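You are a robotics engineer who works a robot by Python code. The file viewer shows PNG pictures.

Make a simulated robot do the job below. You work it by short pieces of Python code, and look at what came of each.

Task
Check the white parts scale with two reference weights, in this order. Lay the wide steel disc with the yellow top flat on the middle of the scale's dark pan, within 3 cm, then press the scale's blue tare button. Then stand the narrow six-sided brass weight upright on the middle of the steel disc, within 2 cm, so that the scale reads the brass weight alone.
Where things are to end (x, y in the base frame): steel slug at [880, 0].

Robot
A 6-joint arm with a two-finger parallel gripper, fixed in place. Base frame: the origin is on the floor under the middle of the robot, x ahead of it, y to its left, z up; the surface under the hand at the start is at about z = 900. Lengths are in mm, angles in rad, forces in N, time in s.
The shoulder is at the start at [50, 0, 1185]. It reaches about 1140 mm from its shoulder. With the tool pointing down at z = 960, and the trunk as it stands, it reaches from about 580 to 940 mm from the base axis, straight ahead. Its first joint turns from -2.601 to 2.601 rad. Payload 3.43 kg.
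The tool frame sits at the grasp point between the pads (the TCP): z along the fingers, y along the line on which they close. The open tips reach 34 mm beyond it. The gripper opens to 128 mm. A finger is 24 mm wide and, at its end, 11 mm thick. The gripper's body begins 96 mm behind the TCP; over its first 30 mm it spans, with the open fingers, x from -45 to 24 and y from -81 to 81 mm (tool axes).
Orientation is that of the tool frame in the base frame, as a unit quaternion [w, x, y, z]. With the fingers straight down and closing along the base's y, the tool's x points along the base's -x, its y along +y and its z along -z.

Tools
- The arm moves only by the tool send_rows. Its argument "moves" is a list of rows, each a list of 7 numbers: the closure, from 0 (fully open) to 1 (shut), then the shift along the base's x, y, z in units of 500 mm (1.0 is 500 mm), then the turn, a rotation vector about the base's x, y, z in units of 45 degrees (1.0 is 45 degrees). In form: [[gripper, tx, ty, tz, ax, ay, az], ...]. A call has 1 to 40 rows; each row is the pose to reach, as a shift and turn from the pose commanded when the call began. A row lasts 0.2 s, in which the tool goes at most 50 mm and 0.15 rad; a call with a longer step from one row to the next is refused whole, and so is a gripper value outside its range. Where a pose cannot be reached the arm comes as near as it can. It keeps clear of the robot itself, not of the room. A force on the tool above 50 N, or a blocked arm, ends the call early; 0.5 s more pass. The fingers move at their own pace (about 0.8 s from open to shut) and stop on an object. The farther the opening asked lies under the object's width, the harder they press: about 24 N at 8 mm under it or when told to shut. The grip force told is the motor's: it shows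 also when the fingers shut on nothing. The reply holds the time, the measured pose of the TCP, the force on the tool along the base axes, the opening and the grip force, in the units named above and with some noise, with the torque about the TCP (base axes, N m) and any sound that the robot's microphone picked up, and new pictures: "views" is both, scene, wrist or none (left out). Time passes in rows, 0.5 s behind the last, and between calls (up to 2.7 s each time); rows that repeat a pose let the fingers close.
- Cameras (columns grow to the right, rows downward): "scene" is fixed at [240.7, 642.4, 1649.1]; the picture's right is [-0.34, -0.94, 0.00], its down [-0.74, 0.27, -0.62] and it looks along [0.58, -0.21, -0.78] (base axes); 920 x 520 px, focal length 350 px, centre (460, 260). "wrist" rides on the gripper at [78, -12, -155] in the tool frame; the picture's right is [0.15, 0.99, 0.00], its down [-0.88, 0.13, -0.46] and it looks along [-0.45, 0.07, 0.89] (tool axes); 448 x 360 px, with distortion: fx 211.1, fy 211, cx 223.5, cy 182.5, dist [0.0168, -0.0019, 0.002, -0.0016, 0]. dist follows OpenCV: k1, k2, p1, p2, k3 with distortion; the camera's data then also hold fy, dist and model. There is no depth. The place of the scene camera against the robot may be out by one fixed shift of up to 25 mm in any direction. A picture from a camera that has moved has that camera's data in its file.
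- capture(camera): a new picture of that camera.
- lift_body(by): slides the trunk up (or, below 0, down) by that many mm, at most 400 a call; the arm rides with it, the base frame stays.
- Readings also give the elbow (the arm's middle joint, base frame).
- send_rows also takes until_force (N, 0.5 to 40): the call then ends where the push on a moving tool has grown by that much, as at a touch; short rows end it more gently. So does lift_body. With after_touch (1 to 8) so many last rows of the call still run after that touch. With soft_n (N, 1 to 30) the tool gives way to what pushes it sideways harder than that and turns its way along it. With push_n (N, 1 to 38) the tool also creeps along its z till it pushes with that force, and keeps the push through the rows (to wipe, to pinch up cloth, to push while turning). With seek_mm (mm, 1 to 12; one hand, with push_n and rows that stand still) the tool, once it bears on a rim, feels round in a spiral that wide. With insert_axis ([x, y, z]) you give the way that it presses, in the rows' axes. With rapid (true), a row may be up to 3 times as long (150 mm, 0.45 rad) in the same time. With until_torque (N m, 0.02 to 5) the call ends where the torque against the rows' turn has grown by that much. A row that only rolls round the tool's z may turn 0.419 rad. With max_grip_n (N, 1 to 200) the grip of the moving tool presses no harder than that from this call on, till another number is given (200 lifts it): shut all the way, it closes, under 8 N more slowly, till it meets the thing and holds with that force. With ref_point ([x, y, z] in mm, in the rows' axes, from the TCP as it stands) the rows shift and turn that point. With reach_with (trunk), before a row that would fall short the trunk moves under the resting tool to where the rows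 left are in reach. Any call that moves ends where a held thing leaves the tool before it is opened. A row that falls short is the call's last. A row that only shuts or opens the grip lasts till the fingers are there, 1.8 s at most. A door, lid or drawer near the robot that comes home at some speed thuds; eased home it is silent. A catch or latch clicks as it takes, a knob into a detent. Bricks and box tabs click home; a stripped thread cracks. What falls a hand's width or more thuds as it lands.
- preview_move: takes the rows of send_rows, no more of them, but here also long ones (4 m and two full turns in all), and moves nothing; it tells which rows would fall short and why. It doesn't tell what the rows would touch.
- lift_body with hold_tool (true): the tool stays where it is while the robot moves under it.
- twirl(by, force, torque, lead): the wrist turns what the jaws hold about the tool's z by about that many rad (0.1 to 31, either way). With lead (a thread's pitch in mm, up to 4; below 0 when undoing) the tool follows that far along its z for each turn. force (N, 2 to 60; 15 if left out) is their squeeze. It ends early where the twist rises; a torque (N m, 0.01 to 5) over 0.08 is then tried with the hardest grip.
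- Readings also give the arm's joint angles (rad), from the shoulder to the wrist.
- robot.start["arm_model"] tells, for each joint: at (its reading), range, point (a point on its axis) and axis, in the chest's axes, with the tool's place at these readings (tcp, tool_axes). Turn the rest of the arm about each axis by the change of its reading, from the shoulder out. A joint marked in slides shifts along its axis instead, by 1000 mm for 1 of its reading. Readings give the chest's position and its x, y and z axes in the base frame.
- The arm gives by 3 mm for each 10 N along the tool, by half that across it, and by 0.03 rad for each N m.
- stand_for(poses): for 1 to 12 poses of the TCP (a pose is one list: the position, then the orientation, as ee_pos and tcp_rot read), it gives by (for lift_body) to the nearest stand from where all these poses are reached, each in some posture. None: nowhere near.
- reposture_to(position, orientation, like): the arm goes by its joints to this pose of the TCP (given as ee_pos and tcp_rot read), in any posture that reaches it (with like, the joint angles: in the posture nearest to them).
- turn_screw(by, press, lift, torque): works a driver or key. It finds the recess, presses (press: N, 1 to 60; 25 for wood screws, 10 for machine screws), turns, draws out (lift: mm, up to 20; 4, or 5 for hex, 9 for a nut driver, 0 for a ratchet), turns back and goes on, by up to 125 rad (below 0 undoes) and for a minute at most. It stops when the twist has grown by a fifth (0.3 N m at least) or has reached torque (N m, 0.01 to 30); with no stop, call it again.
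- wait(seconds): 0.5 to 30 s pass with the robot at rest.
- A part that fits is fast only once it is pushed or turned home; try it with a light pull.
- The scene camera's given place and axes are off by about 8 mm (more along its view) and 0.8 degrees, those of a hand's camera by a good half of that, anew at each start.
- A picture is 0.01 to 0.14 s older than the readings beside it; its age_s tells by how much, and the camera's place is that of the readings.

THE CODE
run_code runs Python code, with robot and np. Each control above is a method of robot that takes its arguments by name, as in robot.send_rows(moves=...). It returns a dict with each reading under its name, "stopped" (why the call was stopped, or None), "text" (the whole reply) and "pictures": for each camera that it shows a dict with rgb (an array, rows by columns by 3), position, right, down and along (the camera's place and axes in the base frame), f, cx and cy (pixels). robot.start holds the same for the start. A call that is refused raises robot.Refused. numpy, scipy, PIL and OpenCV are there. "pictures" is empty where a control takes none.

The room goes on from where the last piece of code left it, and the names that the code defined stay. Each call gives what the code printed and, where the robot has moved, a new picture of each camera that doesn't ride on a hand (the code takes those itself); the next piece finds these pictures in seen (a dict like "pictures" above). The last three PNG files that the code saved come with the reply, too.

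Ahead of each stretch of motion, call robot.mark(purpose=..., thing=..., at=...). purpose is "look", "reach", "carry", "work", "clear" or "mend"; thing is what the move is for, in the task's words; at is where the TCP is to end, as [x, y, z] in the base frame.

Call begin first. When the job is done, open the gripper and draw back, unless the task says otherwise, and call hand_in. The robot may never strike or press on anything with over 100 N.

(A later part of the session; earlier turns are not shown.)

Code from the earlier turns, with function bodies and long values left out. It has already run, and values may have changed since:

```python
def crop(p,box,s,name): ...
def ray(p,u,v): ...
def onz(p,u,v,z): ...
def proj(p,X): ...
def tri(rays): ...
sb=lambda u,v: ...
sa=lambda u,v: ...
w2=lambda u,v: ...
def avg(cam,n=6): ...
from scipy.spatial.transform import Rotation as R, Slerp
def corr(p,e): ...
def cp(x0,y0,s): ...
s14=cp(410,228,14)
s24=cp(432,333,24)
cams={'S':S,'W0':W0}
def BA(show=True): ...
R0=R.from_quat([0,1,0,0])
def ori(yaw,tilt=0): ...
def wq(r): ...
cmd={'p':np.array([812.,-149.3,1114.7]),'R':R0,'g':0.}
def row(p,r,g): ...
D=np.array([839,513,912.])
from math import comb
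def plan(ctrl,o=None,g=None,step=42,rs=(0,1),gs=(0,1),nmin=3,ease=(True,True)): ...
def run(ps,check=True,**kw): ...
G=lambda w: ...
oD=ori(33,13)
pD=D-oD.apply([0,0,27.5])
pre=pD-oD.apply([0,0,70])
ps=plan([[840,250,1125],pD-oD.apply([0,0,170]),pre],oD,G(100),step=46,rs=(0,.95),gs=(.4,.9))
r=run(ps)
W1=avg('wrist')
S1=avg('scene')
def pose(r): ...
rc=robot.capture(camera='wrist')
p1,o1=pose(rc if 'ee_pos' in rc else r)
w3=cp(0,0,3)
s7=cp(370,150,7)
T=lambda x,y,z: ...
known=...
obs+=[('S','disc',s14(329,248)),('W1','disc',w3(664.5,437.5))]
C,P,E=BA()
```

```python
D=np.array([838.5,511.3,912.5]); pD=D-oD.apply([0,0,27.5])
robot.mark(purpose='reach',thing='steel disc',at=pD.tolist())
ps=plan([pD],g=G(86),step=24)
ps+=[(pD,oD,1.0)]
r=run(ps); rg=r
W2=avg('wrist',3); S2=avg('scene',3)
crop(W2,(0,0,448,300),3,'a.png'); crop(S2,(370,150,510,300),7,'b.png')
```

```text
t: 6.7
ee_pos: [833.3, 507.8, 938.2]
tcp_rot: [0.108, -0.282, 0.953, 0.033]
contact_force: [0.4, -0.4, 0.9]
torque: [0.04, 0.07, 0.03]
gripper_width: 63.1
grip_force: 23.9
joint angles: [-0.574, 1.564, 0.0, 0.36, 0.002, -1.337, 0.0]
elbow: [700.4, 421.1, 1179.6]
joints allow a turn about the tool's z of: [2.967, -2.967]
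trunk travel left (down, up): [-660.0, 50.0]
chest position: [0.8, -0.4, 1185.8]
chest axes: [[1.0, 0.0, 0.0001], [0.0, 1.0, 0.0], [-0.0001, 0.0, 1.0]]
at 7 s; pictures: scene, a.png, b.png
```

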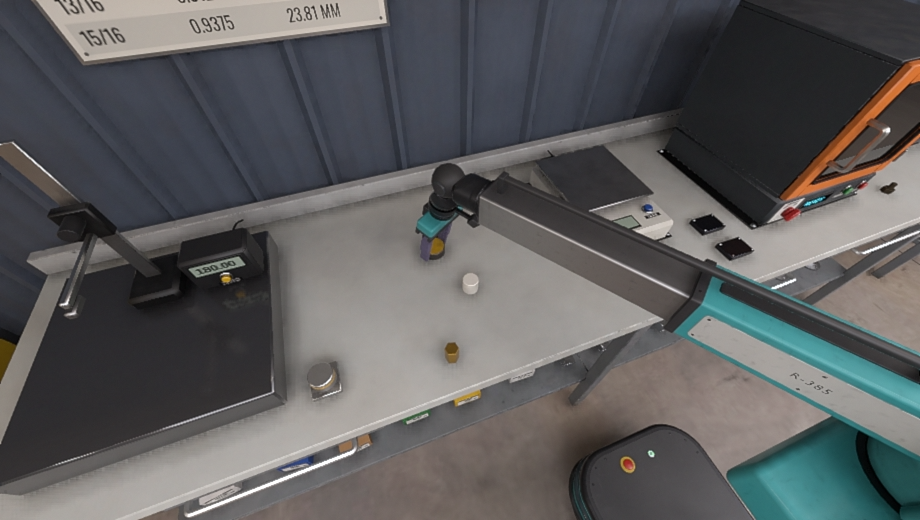

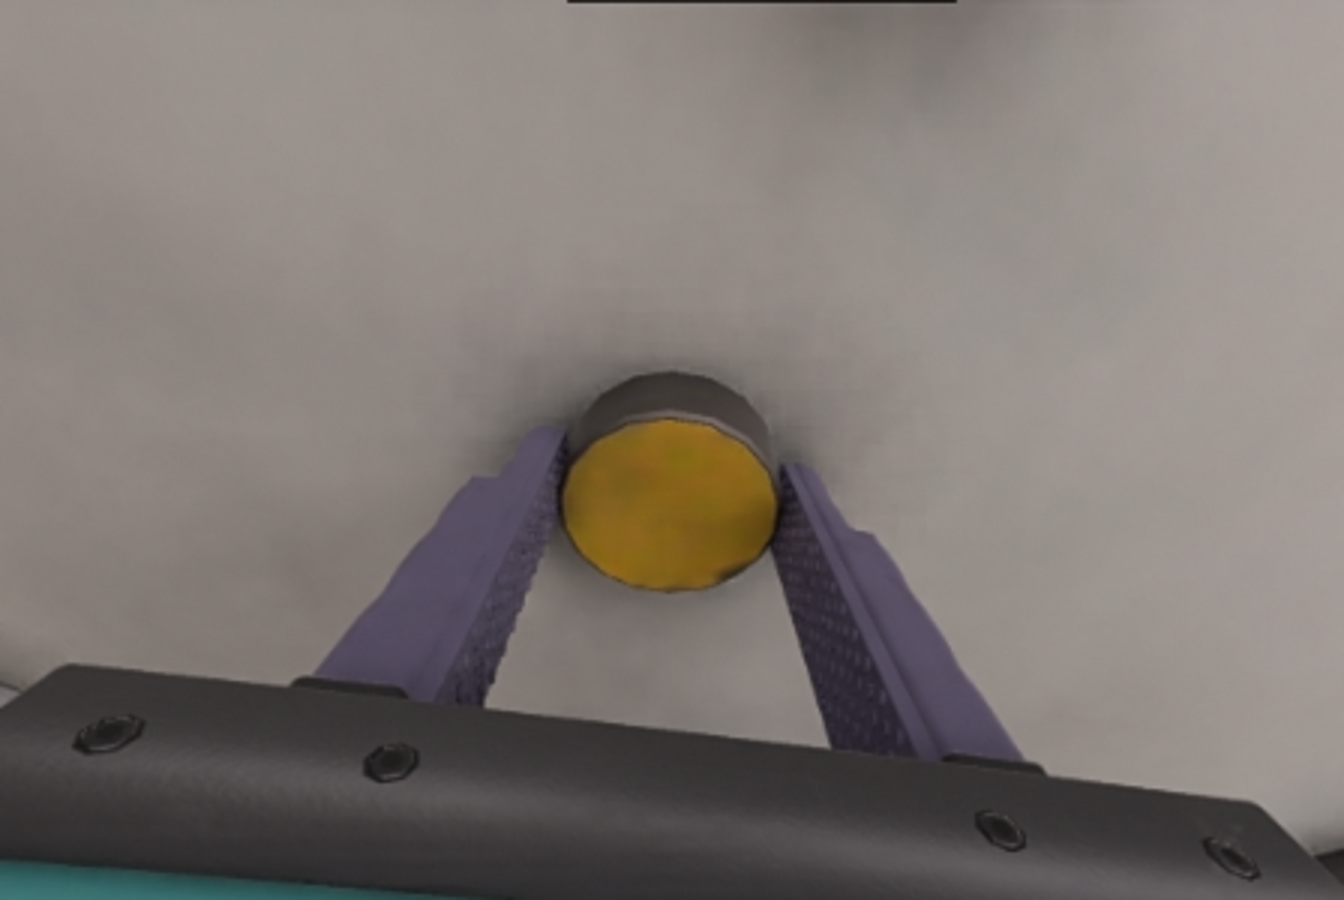

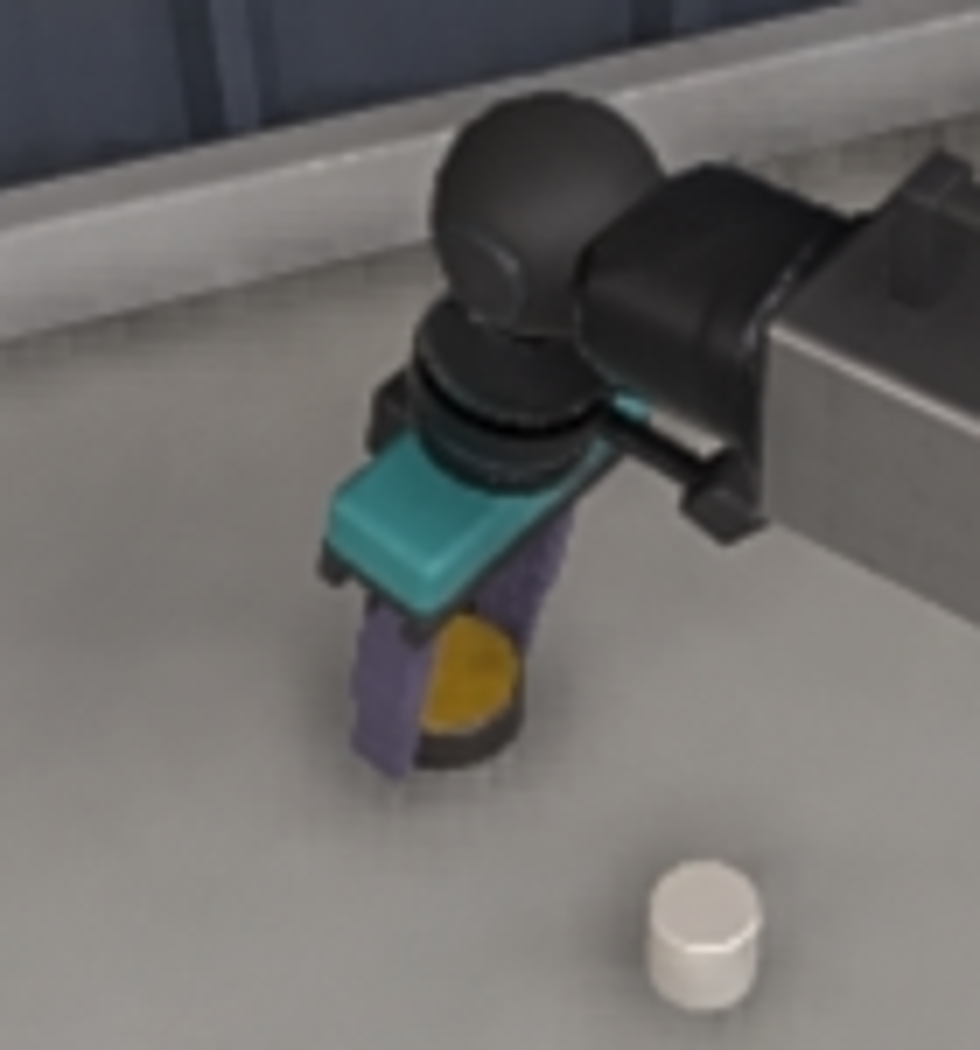

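```python
oP=ori(0,13); pP=np.array([879,0,994+12.5])-oP.apply([0,0,27.5])
ps=plan([[828,505,1110],[850,420,1110],[pP[0],60,1110],[pP[0],0,1115],pP+[0,0,13]],oP,step=42,rs=(.12,.95))
print(np.array([q[0] for q in ps]))
robot.mark(purpose='carry',thing='steel disc',at=pP.tolist())
r=run(ps)
W3=avg('wrist',3); S3=avg('scene',3)
crop(W3,(0,0,448,300),3,'a.png'); crop(S3,(515,115,680,270),7,'b.png')
```

```text
[[ 833.08  507.71  947.5 ]
 [ 832.66  505.76  972.06]
 [ 833.22  495.66 1011.73]
 [ 835.69  472.66 1045.32]
 [ 839.41  438.97 1068.22]
 [ 843.41  400.73 1082.5 ]
 [ 847.32  360.89 1091.61]
 [ 851.05  320.43 1097.56]
 [ 854.58  279.69 1101.41]
 [ 857.92  238.82 1103.71]
 [ 861.07  197.89 1104.72]
 [ 864.03  156.92 1104.5 ]
 [ 866.78  115.98 1102.83]
 [ 869.29   75.18 1098.97]
 [ 871.45   35.12 1090.45]
 [ 872.65    6.75 1072.36]
 [ 872.81    0.28 1053.13]
 [ 872.81    0.   1046.3 ]]
t: 11.3
ee_pos: [872.5, 0.7, 1045.9]
tcp_rot: [0.112, -0.001, 0.994, 0.001]
contact_force: [-0.3, 0.4, -5.9]
torque: [-0.01, 0.04, 0.0]
gripper_width: 63.1
grip_force: 24.6
joint angles: [0.0, 1.702, 0.0, 0.253, 0.003, -1.477, -0.003]
elbow: [718.0, -0.2, 1272.1]
joints allow a turn about the tool's z of: [2.967, -2.967]
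trunk travel left (down, up): [-660.0, 50.0]
chest position: [-0.2, -0.1, 1184.8]
chest axes: [[1.0, 0.0, -0.0005], [0.0, 1.0, 0.0], [0.0005, 0.0, 1.0]]
at 11 s; pictures: scene, a.png, b.png
```

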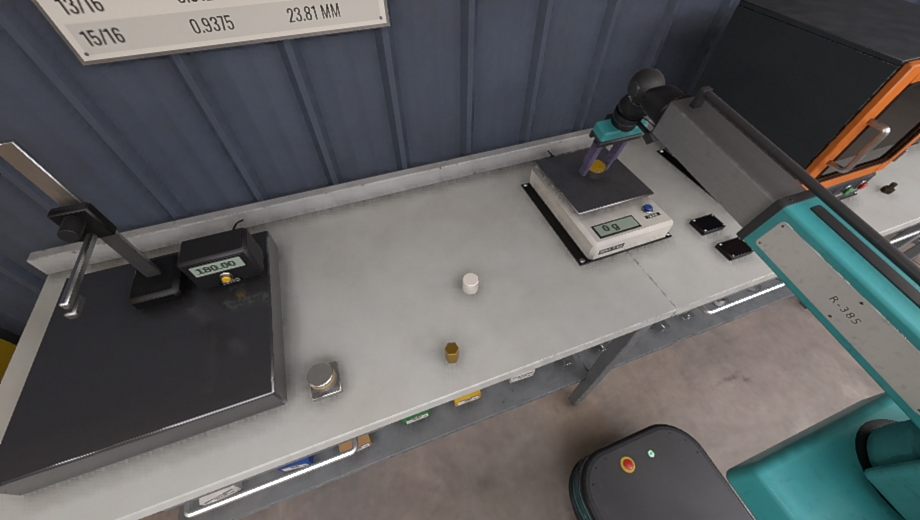

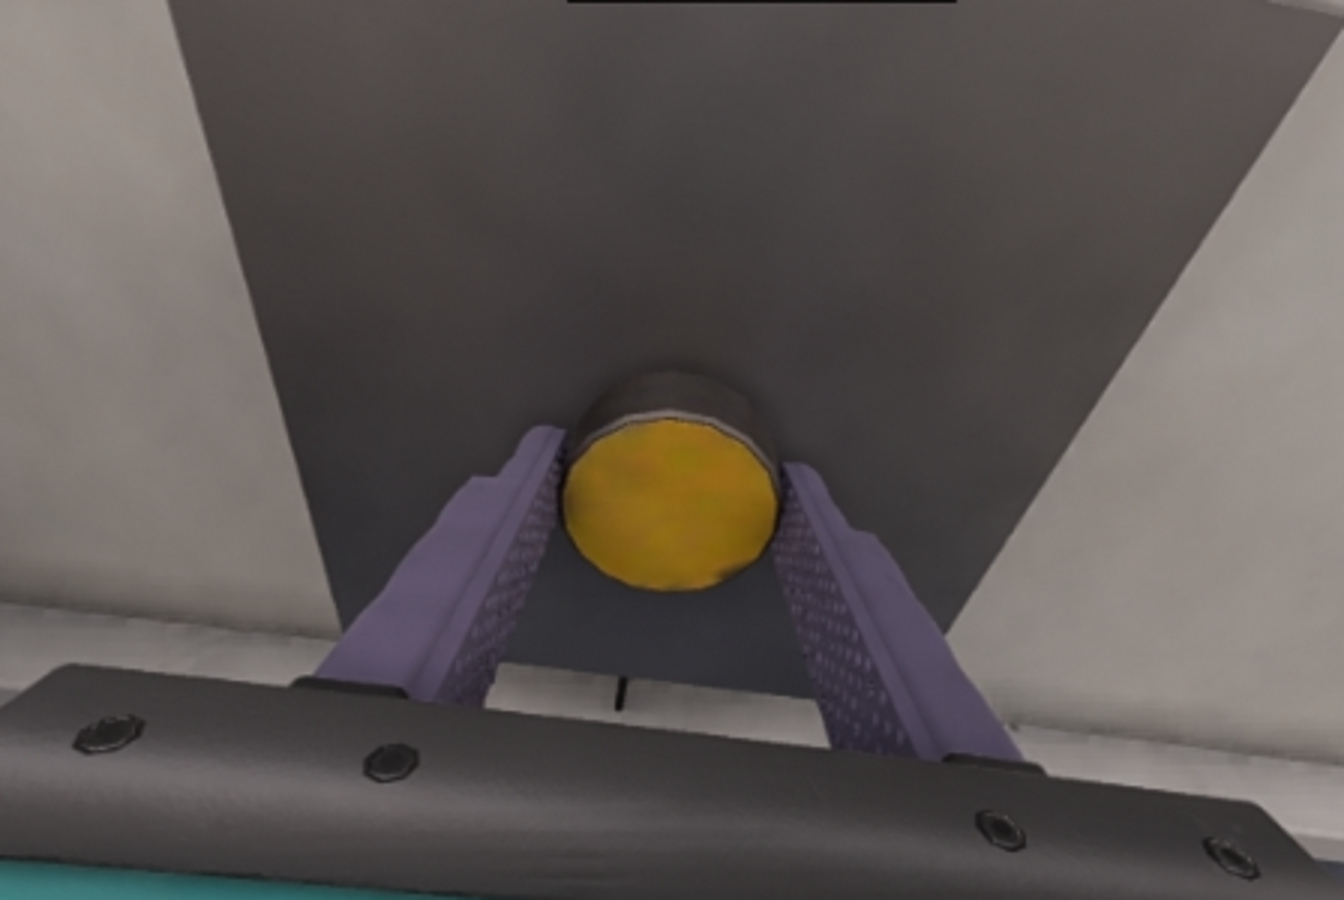

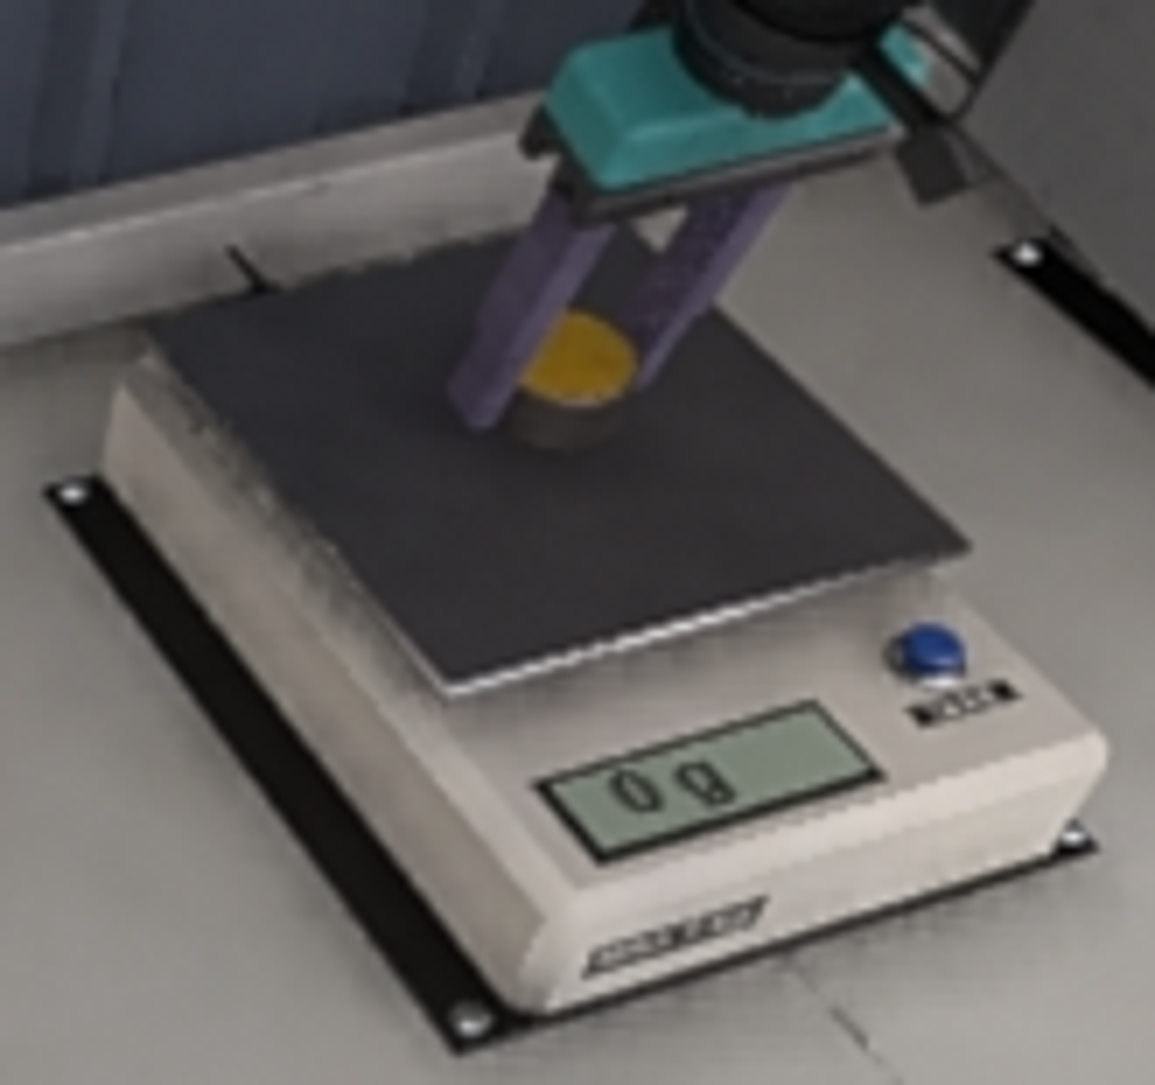

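```python
Wc=corr(W3,E[6:])
print(np.array([onz(Wc,*w3(*c),994) for c in [(168,0),(338,625),(1344,28),(950,628),(500,662),(808,698),(1275,2)]]))
ps=[(cmd['p']+[0,0,-d],oP,1.0) for d in (4,8,10.5,12.5,14.5,16.5,18.5,20.5,22.5)]
r=run(ps,until_force=3)
```

```text
[[ 785.8  -123.53  994.  ]
 [ 988.06 -125.71  994.  ]
 [ 752.76  126.03  994.  ]
 [ 942.9   125.02  994.  ]
 [1000.05  -58.25  994.  ]
 [ 999.03   82.14  994.  ]
 [ 751.01  108.94  994.  ]]
t: 13.1
ee_pos: [871.8, 1.2, 1034.3]
tcp_rot: [0.112, -0.001, 0.994, 0.001]
contact_force: [-1.2, -0.3, -4.9]
torque: [0.0, -0.02, -0.01]
gripper_width: 63.1
grip_force: 24.2
joint angles: [0.0, 1.686, 0.0, 0.251, 0.002, -1.461, -0.002]
elbow: [715.0, 0.9, 1262.9]
joints allow a turn about the tool's z of: [2.967, -2.967]
trunk travel left (down, up): [-660.0, 50.0]
chest position: [-0.4, 0.0, 1184.8]
chest axes: [[1.0, 0.0, -0.0003], [0.0, 1.0, 0.0], [0.0003, 0.0, 1.0]]
stopped in row 6: the force on the tool changed by as much as was asked; the commanded pose now lies on the row's line, as far along as the tool got
at 13 s; pictures: scene
```

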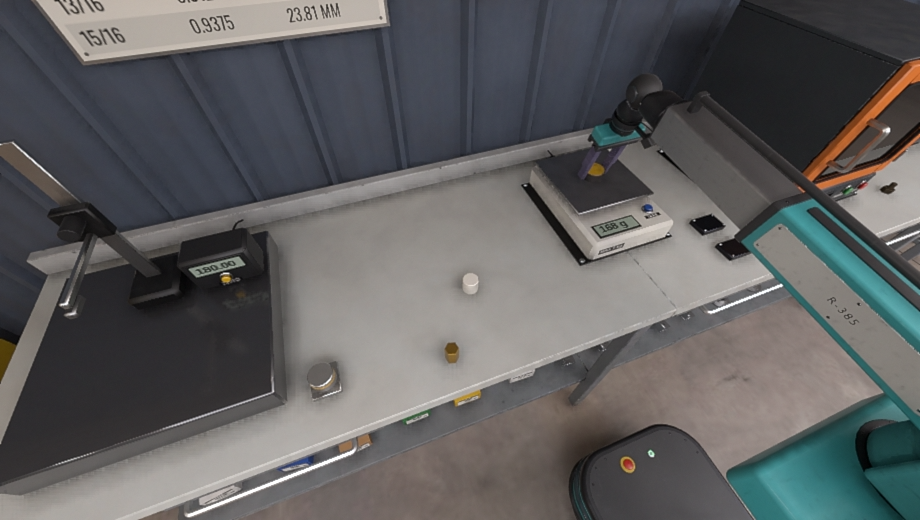

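```python
cmd['p']=np.array([pP[0],0,1034.3])
robot.mark(purpose='clear',thing='steel disc',at=[pP[0],0,1033.3])
q=cmd['p']+[0,0,-1]
r=run([(q,oP,1.0),(q,oP,G(86))])
Bt=np.array([714.5,-79.5,1021.]); oB=ori(0,0)
robot.mark(purpose='reach',thing='blue tare button',at=Bt.tolist())
ps=plan([q-oP.apply([0,0,85]),[790,-40,1115],Bt+[0,0,95],Bt+[0,0,22]],oB,1.0,step=32,rs=(.15,.9),gs=(.25,.7))
print(np.array([[*q[0],q[2]] for q in ps]))
r=run(ps)
W4=avg('wrist',3); S4=avg('scene',3)
crop(W4,(0,0,448,300),3,'a.png'); crop(S4,(535,115,720,270),6,'b.png')
```

```text
t: 14.5
ee_pos: [872.6, 1.3, 1032.7]
tcp_rot: [0.112, -0.001, 0.994, 0.001]
contact_force: [1.0, -0.7, 0.7]
torque: [-0.01, -0.03, -0.04]
gripper_width: 86.3
grip_force: 0.1
joint angles: [0.0, 1.684, 0.0, 0.251, 0.002, -1.459, -0.002]
elbow: [716.1, -1.0, 1258.9]
joints allow a turn about the tool's z of: [2.967, -2.967]
trunk travel left (down, up): [-660.0, 50.0]
chest position: [-0.7, -0.1, 1184.8]
chest axes: [[1.0, 0.0, 0.0], [0.0, 1.0, 0.0], [0.0, 0.0, 1.0]]
[[ 871.35   -0.08 1039.09    0.33]
 [ 865.42   -1.34 1055.93    0.33]
 [ 849.56   -7.57 1080.25    0.33]
 [ 827.31  -18.51 1096.61    0.39]
 [ 801.97  -31.98 1104.59    0.63]
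 [ 775.81  -46.24 1105.51    0.88]
 [ 750.25  -60.23 1099.35    1.  ]
 [ 728.07  -72.26 1083.81    1.  ]
 [ 716.94  -78.22 1062.65    1.  ]
 [ 714.64  -79.43 1047.98    1.  ]
 [ 714.5   -79.5  1043.      1.  ]]
t: 17.1
ee_pos: [714.7, -78.4, 1042.8]
tcp_rot: [0.001, -0.002, 1.0, 0.0]
contact_force: [-0.2, 0.2, -0.1]
torque: [-0.02, -0.03, -0.02]
gripper_width: 0.0
grip_force: 18.8
joint angles: [0.119, 1.724, 0.0, 0.157, 0.002, -1.723, -0.122]
elbow: [615.9, -65.6, 1271.3]
joints allow a turn about the tool's z of: [2.967, -2.793]
trunk travel left (down, up): [-660.0, 50.0]
chest position: [-1.5, 0.6, 1185.3]
chest axes: [[1.0, 0.0, 0.0001], [0.0, 1.0, 0.0], [-0.0001, 0.0, 1.0]]
at 17 s; pictures: scene, a.png, b.png
```

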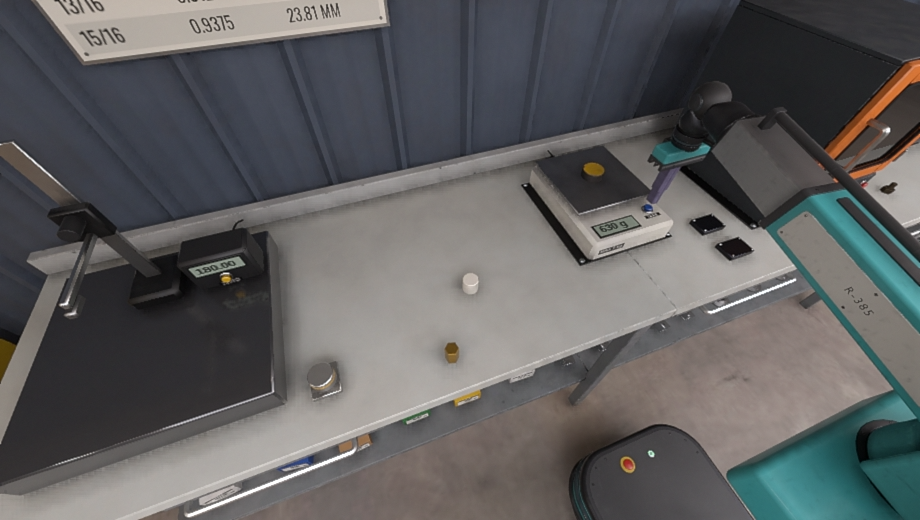

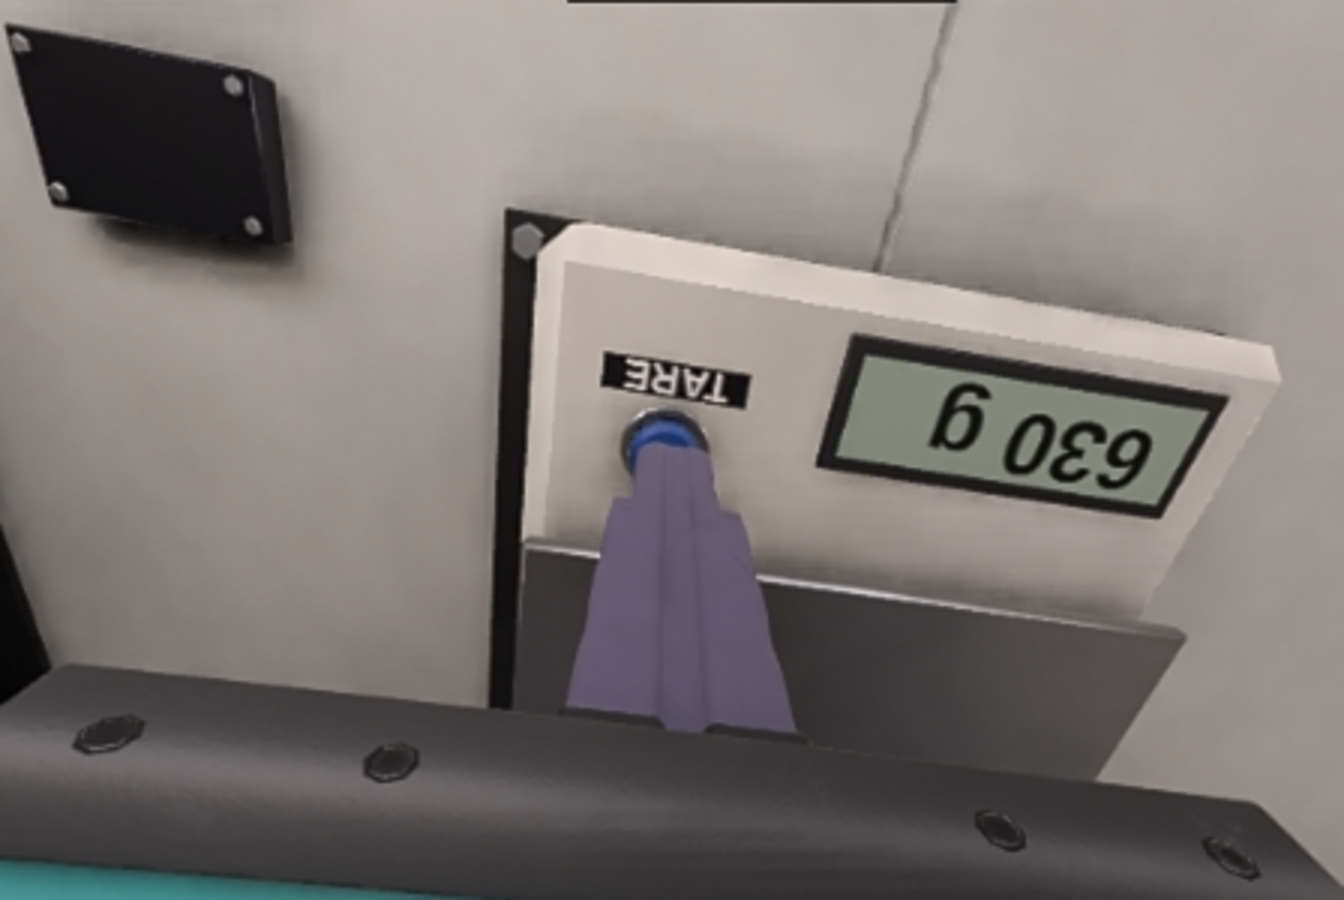

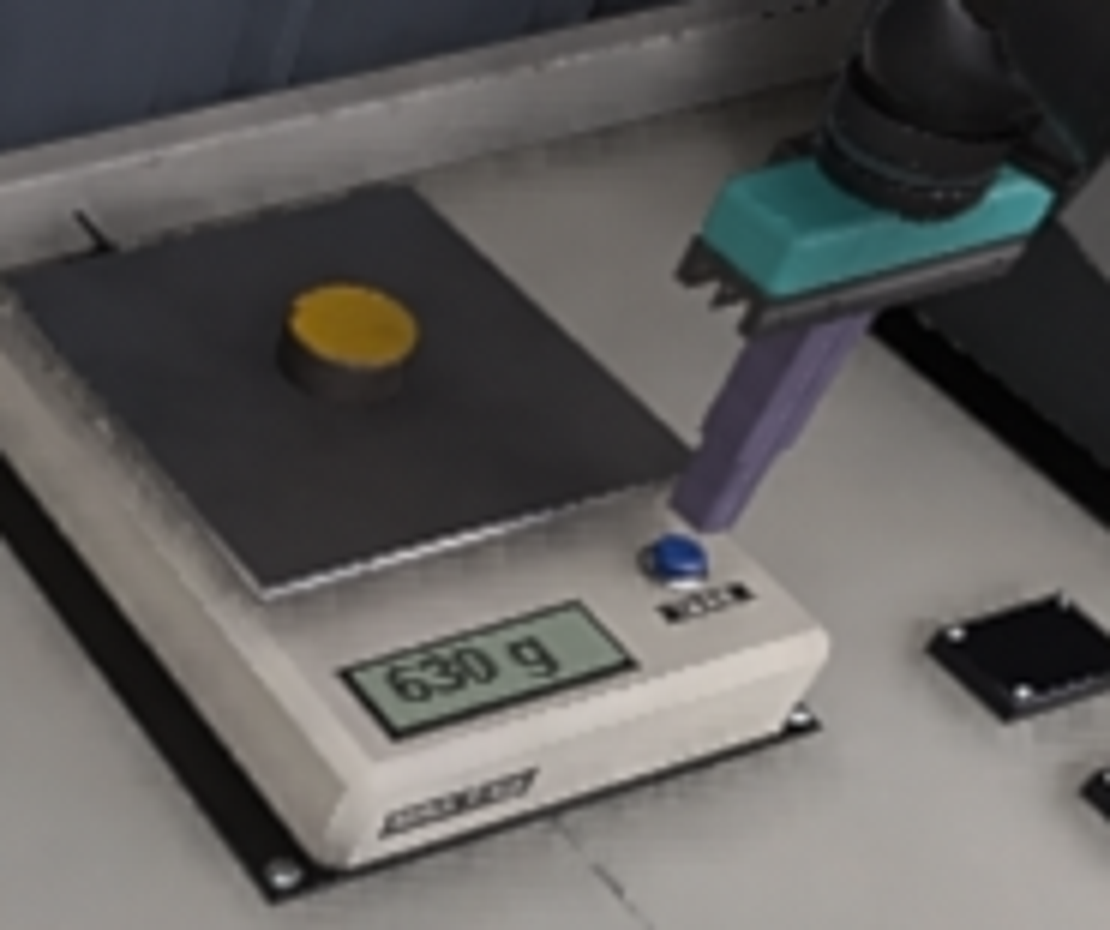

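```python
cams['W4']=W4
obs+=[('W4','boltFR',w3(527,241)),('W4','lcd1',w3(815,466)),('W4','lcd2',w3(852,333)),('W4','lcd3',w3(1161,519)),('W4','lcd4',w3(1231,395)),('W4','panFR',w3(526,542)),('W4','panFL',w3(1187,633))]
C,P,E=BA()
print(onz(C['W4'],*w3(665,449),978))
assert np.linalg.norm(P['btn'][:2]-Bt[:2])<4
robot.mark(purpose='work',thing='blue tare button',at=[Bt[0],Bt[1],1016])
zs=[1038,1033,1028,1025,1023,1021,1019.5,1018,1016.5,1015,1013.5,1012,1010.5]
ps=[(np.array([*Bt[:2],z]),oB,1.0) for z in zs+[1010.5+6,1010.5+20]]
r=run(ps,until_force=7,after_touch=2)
W5=avg('wrist',3); S5=avg('scene',3)
crop(W5,(0,0,448,300),3,'a.png'); crop(S5,(535,115,720,270),6,'b.png')
```

```text
cost 18.71238045408152 [-15.4   18.6  -18.18   0.17   0.42   0.09   1.61   2.79   8.12  -0.29
  -0.05  -0.3 ]
boltBL [1000.33  143.67  906.04]
boltBR [ 999.59 -145.82  906.09]
boltFL [660.98 144.52 906.11]
boltFR [ 659.99 -144.79  906.06]
btn [714.33 -78.98 985.79]
disc [838.6  511.53 922.23]
lcd1 [713.54 -25.24 975.33]
lcd2 [667.34 -24.89 975.31]
lcd3 [713.66 106.88 975.34]
lcd4 [666.8  107.33 975.32]
panBL [1000.72  125.45  993.72]
panBR [1001.13 -123.49  993.78]
panFL [751.24 125.05 993.83]
panFR [ 751.49 -123.76  993.67]
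[714.89 -79.74 978.  ]
t: 20.5
ee_pos: [714.9, -79.1, 1038.7]
tcp_rot: [0.001, -0.002, 1.0, -0.001]
contact_force: [0.0, 0.2, -1.4]
torque: [0.03, 0.02, -0.03]
gripper_width: 0.0
grip_force: 19.3
joint angles: [0.117, 1.717, 0.0, 0.157, 0.002, -1.716, -0.122]
elbow: [616.5, -67.4, 1270.6]
joints allow a turn about the tool's z of: [2.967, -2.793]
a touch in row 10; it went on from row 14
trunk travel left (down, up): [-660.0, 50.0]
chest position: [-1.6, 0.6, 1185.2]
chest axes: [[1.0, 0.0, 0.0001], [0.0, 1.0, 0.0], [-0.0001, 0.0, 1.0]]
heard: click
at 21 s; pictures: scene, a.png, b.png
```

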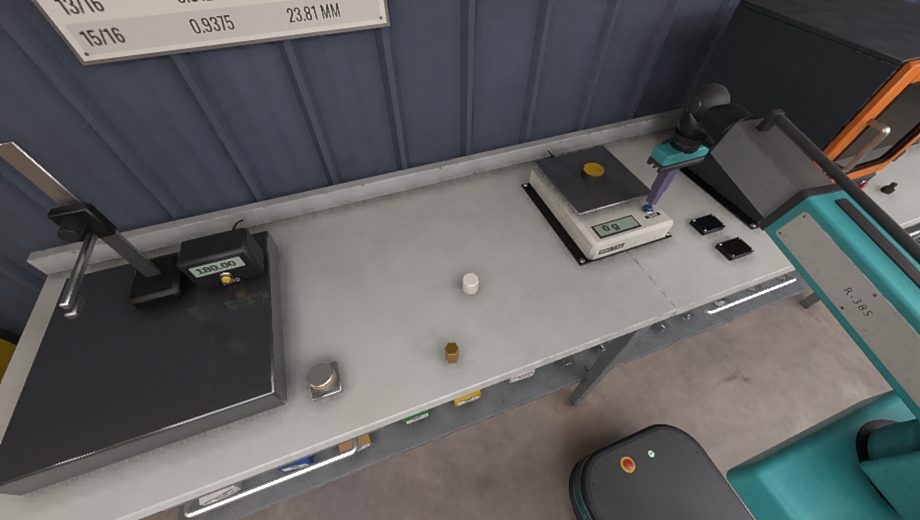

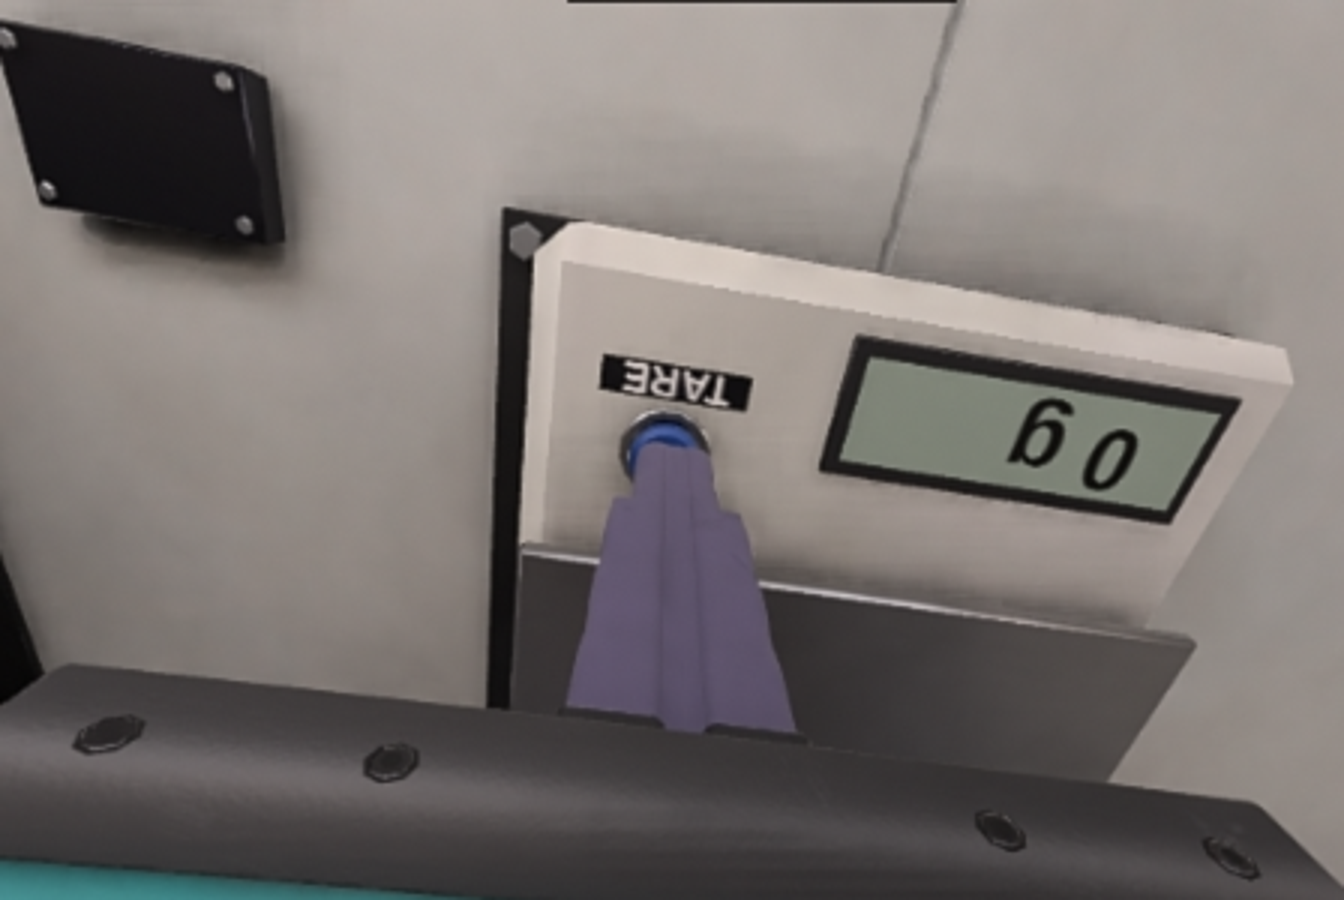

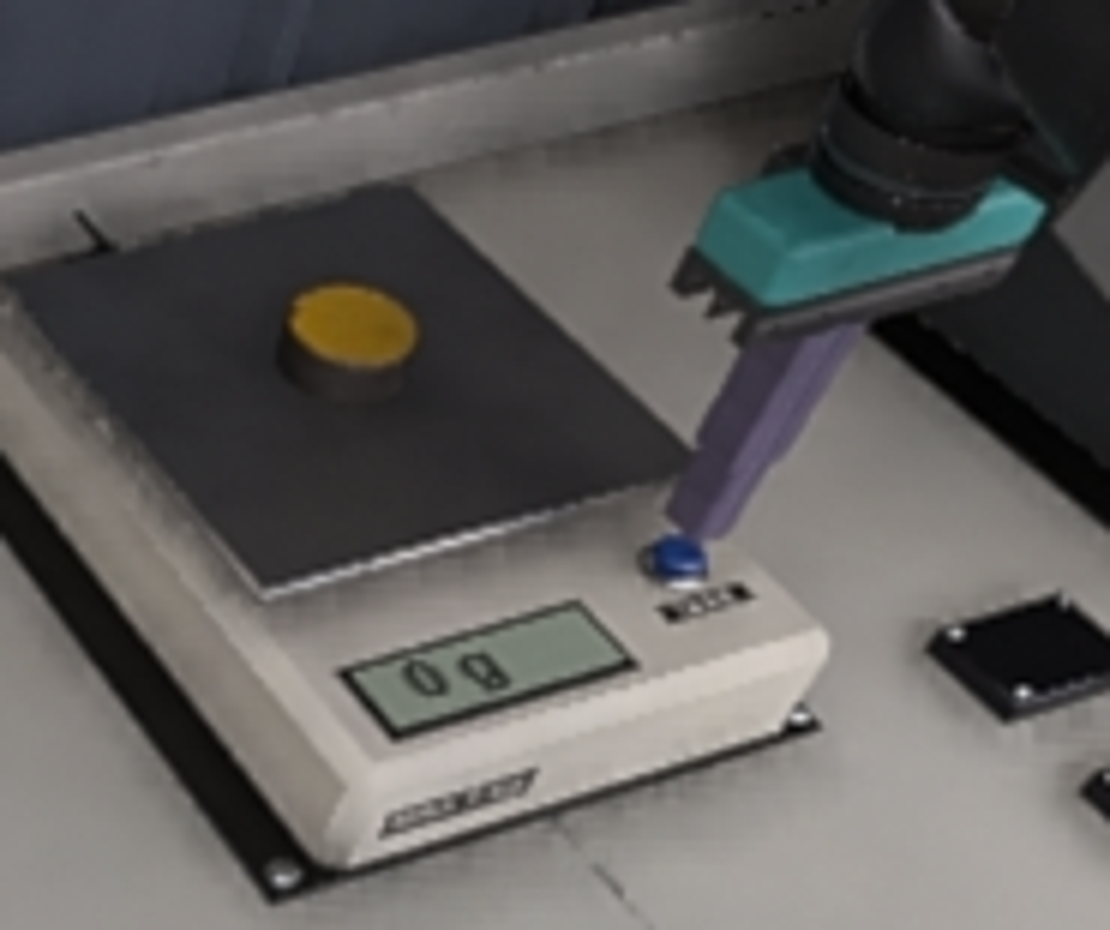

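```python
cmd['p']=np.array([*Bt[:2],1039.0])
Sc=C['S']
hx=np.array([onz(Sc,*s24(*c),947) for c in [(385,228),(560,220),(645,360),(572,512),(390,517),(300,378)]]);print(hx.mean(0),hx[3:5].mean(0),onz(Sc,*s24(488,728),900))
print('disc on pan',onz(Sc,*cp(535,115,6)(353,325),1018))
H=np.array([*hx.mean(0)[:2],945.]); oH=ori(12,0)
robot.mark(purpose='reach',thing='brass weight',at=H.tolist())
ps=plan([[710,-60,1100],[665,300,1090],H+[10,-10,150],H+[0,0,68]],oH,G(62),step=46,rs=(.1,.9),gs=(.3,.8))
print(np.array([[*q[0],q[2]] for q in ps]))
r=run(ps)
W6=avg('wrist'); S6=avg('scene',3)
crop(W6,(150,80,300,220),8,'a.png'); crop(S6,(390,250,520,380),7,'b.png')
```

```text
[527.   568.49 947.  ] [513.83 572.63 947.  ] [513.45 572.78 900.  ]
disc on pan [ 879.1     1.15 1018.  ]
[[ 713.68  -75.03 1046.32    1.  ]
 [ 710.13  -53.03 1059.46    1.  ]
 [ 703.08  -11.66 1070.48    1.  ]
 [ 695.2    30.58 1076.82    1.  ]
 [ 686.62   72.96 1080.92    1.  ]
 [ 677.38  115.33 1083.61    1.  ]
 [ 667.52  157.6  1085.26    0.98]
 [ 657.04  199.75 1086.06    0.93]
 [ 645.92  241.75 1086.1     0.86]
 [ 634.17  283.57 1085.39    0.77]
 [ 621.76  325.17 1083.89    0.68]
 [ 608.65  366.52 1081.47    0.61]
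 [ 594.81  407.54 1077.91    0.55]
 [ 580.18  448.13 1072.81    0.52]
 [ 564.7   488.02 1065.35    0.52]
 [ 548.39  526.51 1053.67    0.52]
 [ 534.73  555.29 1036.81    0.52]
 [ 528.21  566.9  1019.94    0.52]
 [ 527.    568.49 1013.      0.52]]
t: 24.7
ee_pos: [527.6, 569.9, 1011.7]
tcp_rot: [0.001, -0.105, 0.994, 0.001]
contact_force: [0.8, 0.5, -0.2]
torque: [0.0, 0.01, 0.01]
gripper_width: 61.8
grip_force: 0.0
joint angles: [-0.874, 1.669, 0.0, 0.227, 0.0, -1.665, 0.663]
elbow: [464.5, 489.7, 1248.6]
joints allow a turn about the tool's z of: [2.269, -3.665]
trunk travel left (down, up): [-660.0, 50.0]
chest position: [-1.5, 0.7, 1185.3]
chest axes: [[1.0, 0.0, 0.0001], [0.0, 1.0, -0.0001], [-0.0001, 0.0001, 1.0]]
at 25 s; pictures: scene, a.png, b.png
```

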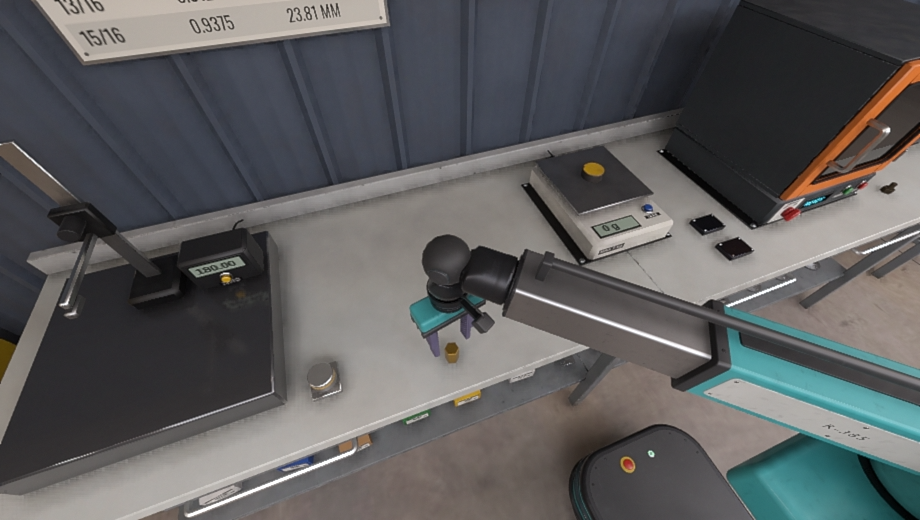

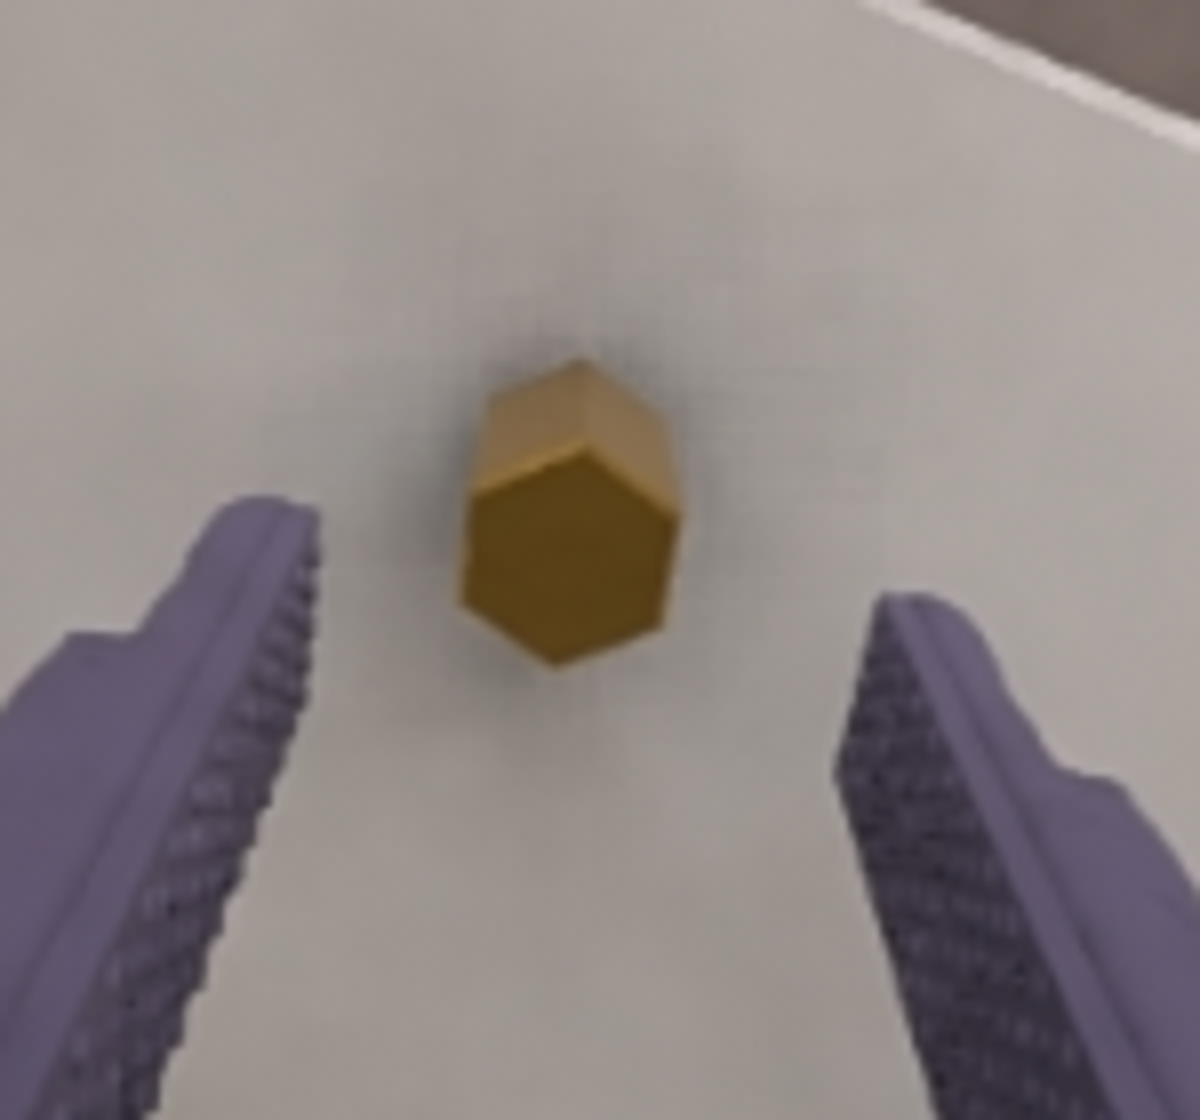

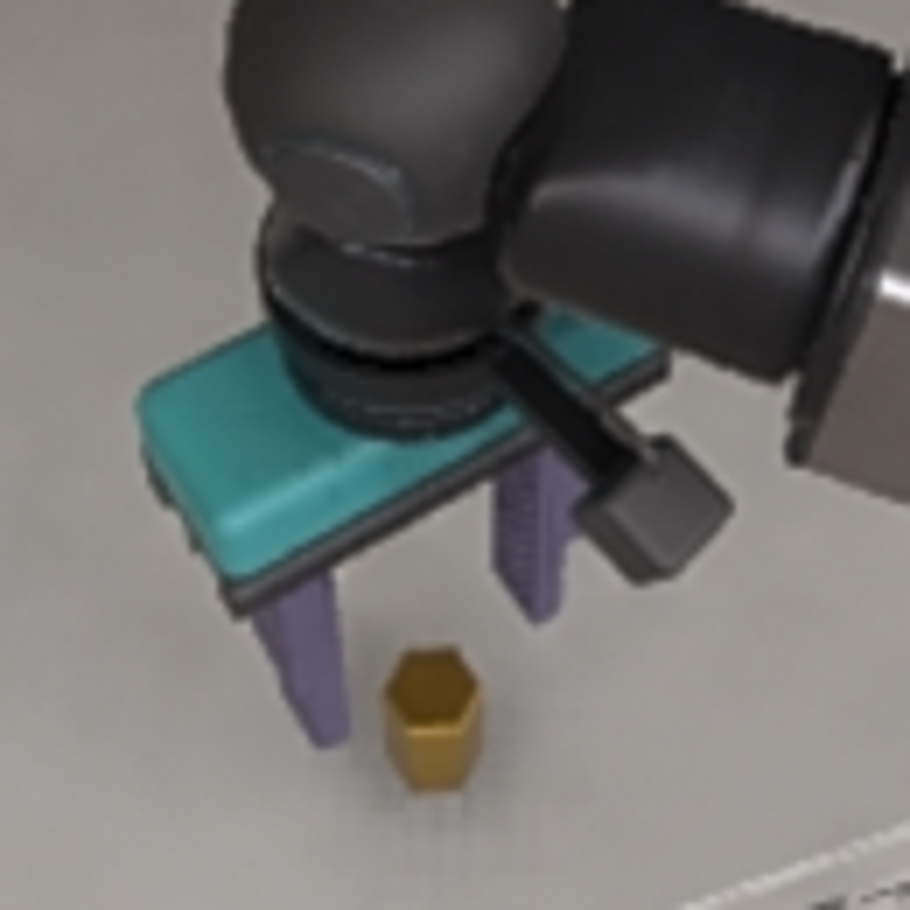

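```python
Wc=corr(W6,E[6:]); w8=cp(150,80,8)
hw=np.array([onz(Wc,*w8(*c),947) for c in [(587,445),(682,516),(664,628),(555,669),(458,604),(471,494)]])
ang=[np.degrees(np.arctan2(*(hw[i+3]-hw[i])[1::-1]))%60 for i in range(3)]
print(hw.mean(0),ang,hw[0],onz(Wc,*w8(584,357),900))
assert np.linalg.norm(hw.mean(0)[:2]-H[:2])<5
H=np.array([*(.7*hw.mean(0)[:2]+.3*H[:2]),944.]); oH=ori(np.mean(ang),0)
robot.mark(purpose='reach',thing='brass weight',at=H.tolist())
ps=plan([H],oH,g=G(52),step=24)+[(H,oH,1.0)]
r=run(ps)
W7=avg('wrist',3); S7=avg('scene',3)
crop(W7,(150,80,300,220),8,'a.png'); crop(S7,(390,250,520,380),7,'b.png')
```

```text
[526.51 568.34 947.  ] [np.float64(12.623646888592374), np.float64(13.060311982540789), np.float64(14.746933764830146)] [511.23 565.04 947.  ] [510.45 564.07 900.  ]
t: 27.2
ee_pos: [525.2, 568.2, 943.6]
tcp_rot: [-0.001, -0.116, 0.993, 0.0]
contact_force: [0.2, -0.9, 0.6]
torque: [0.03, -0.03, 0.03]
gripper_width: 27.4
grip_force: 24.0
joint angles: [-0.874, 1.578, 0.0, 0.222, 0.0, -1.576, 0.641]
elbow: [462.1, 493.6, 1189.2]
joints allow a turn about the tool's z of: [2.269, -3.491]
trunk travel left (down, up): [-660.0, 50.0]
chest position: [-1.5, 0.6, 1185.3]
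chest axes: [[1.0, 0.0, 0.0001], [0.0, 1.0, 0.0], [-0.0001, 0.0, 1.0]]
at 27 s; pictures: scene, a.png, b.png
```

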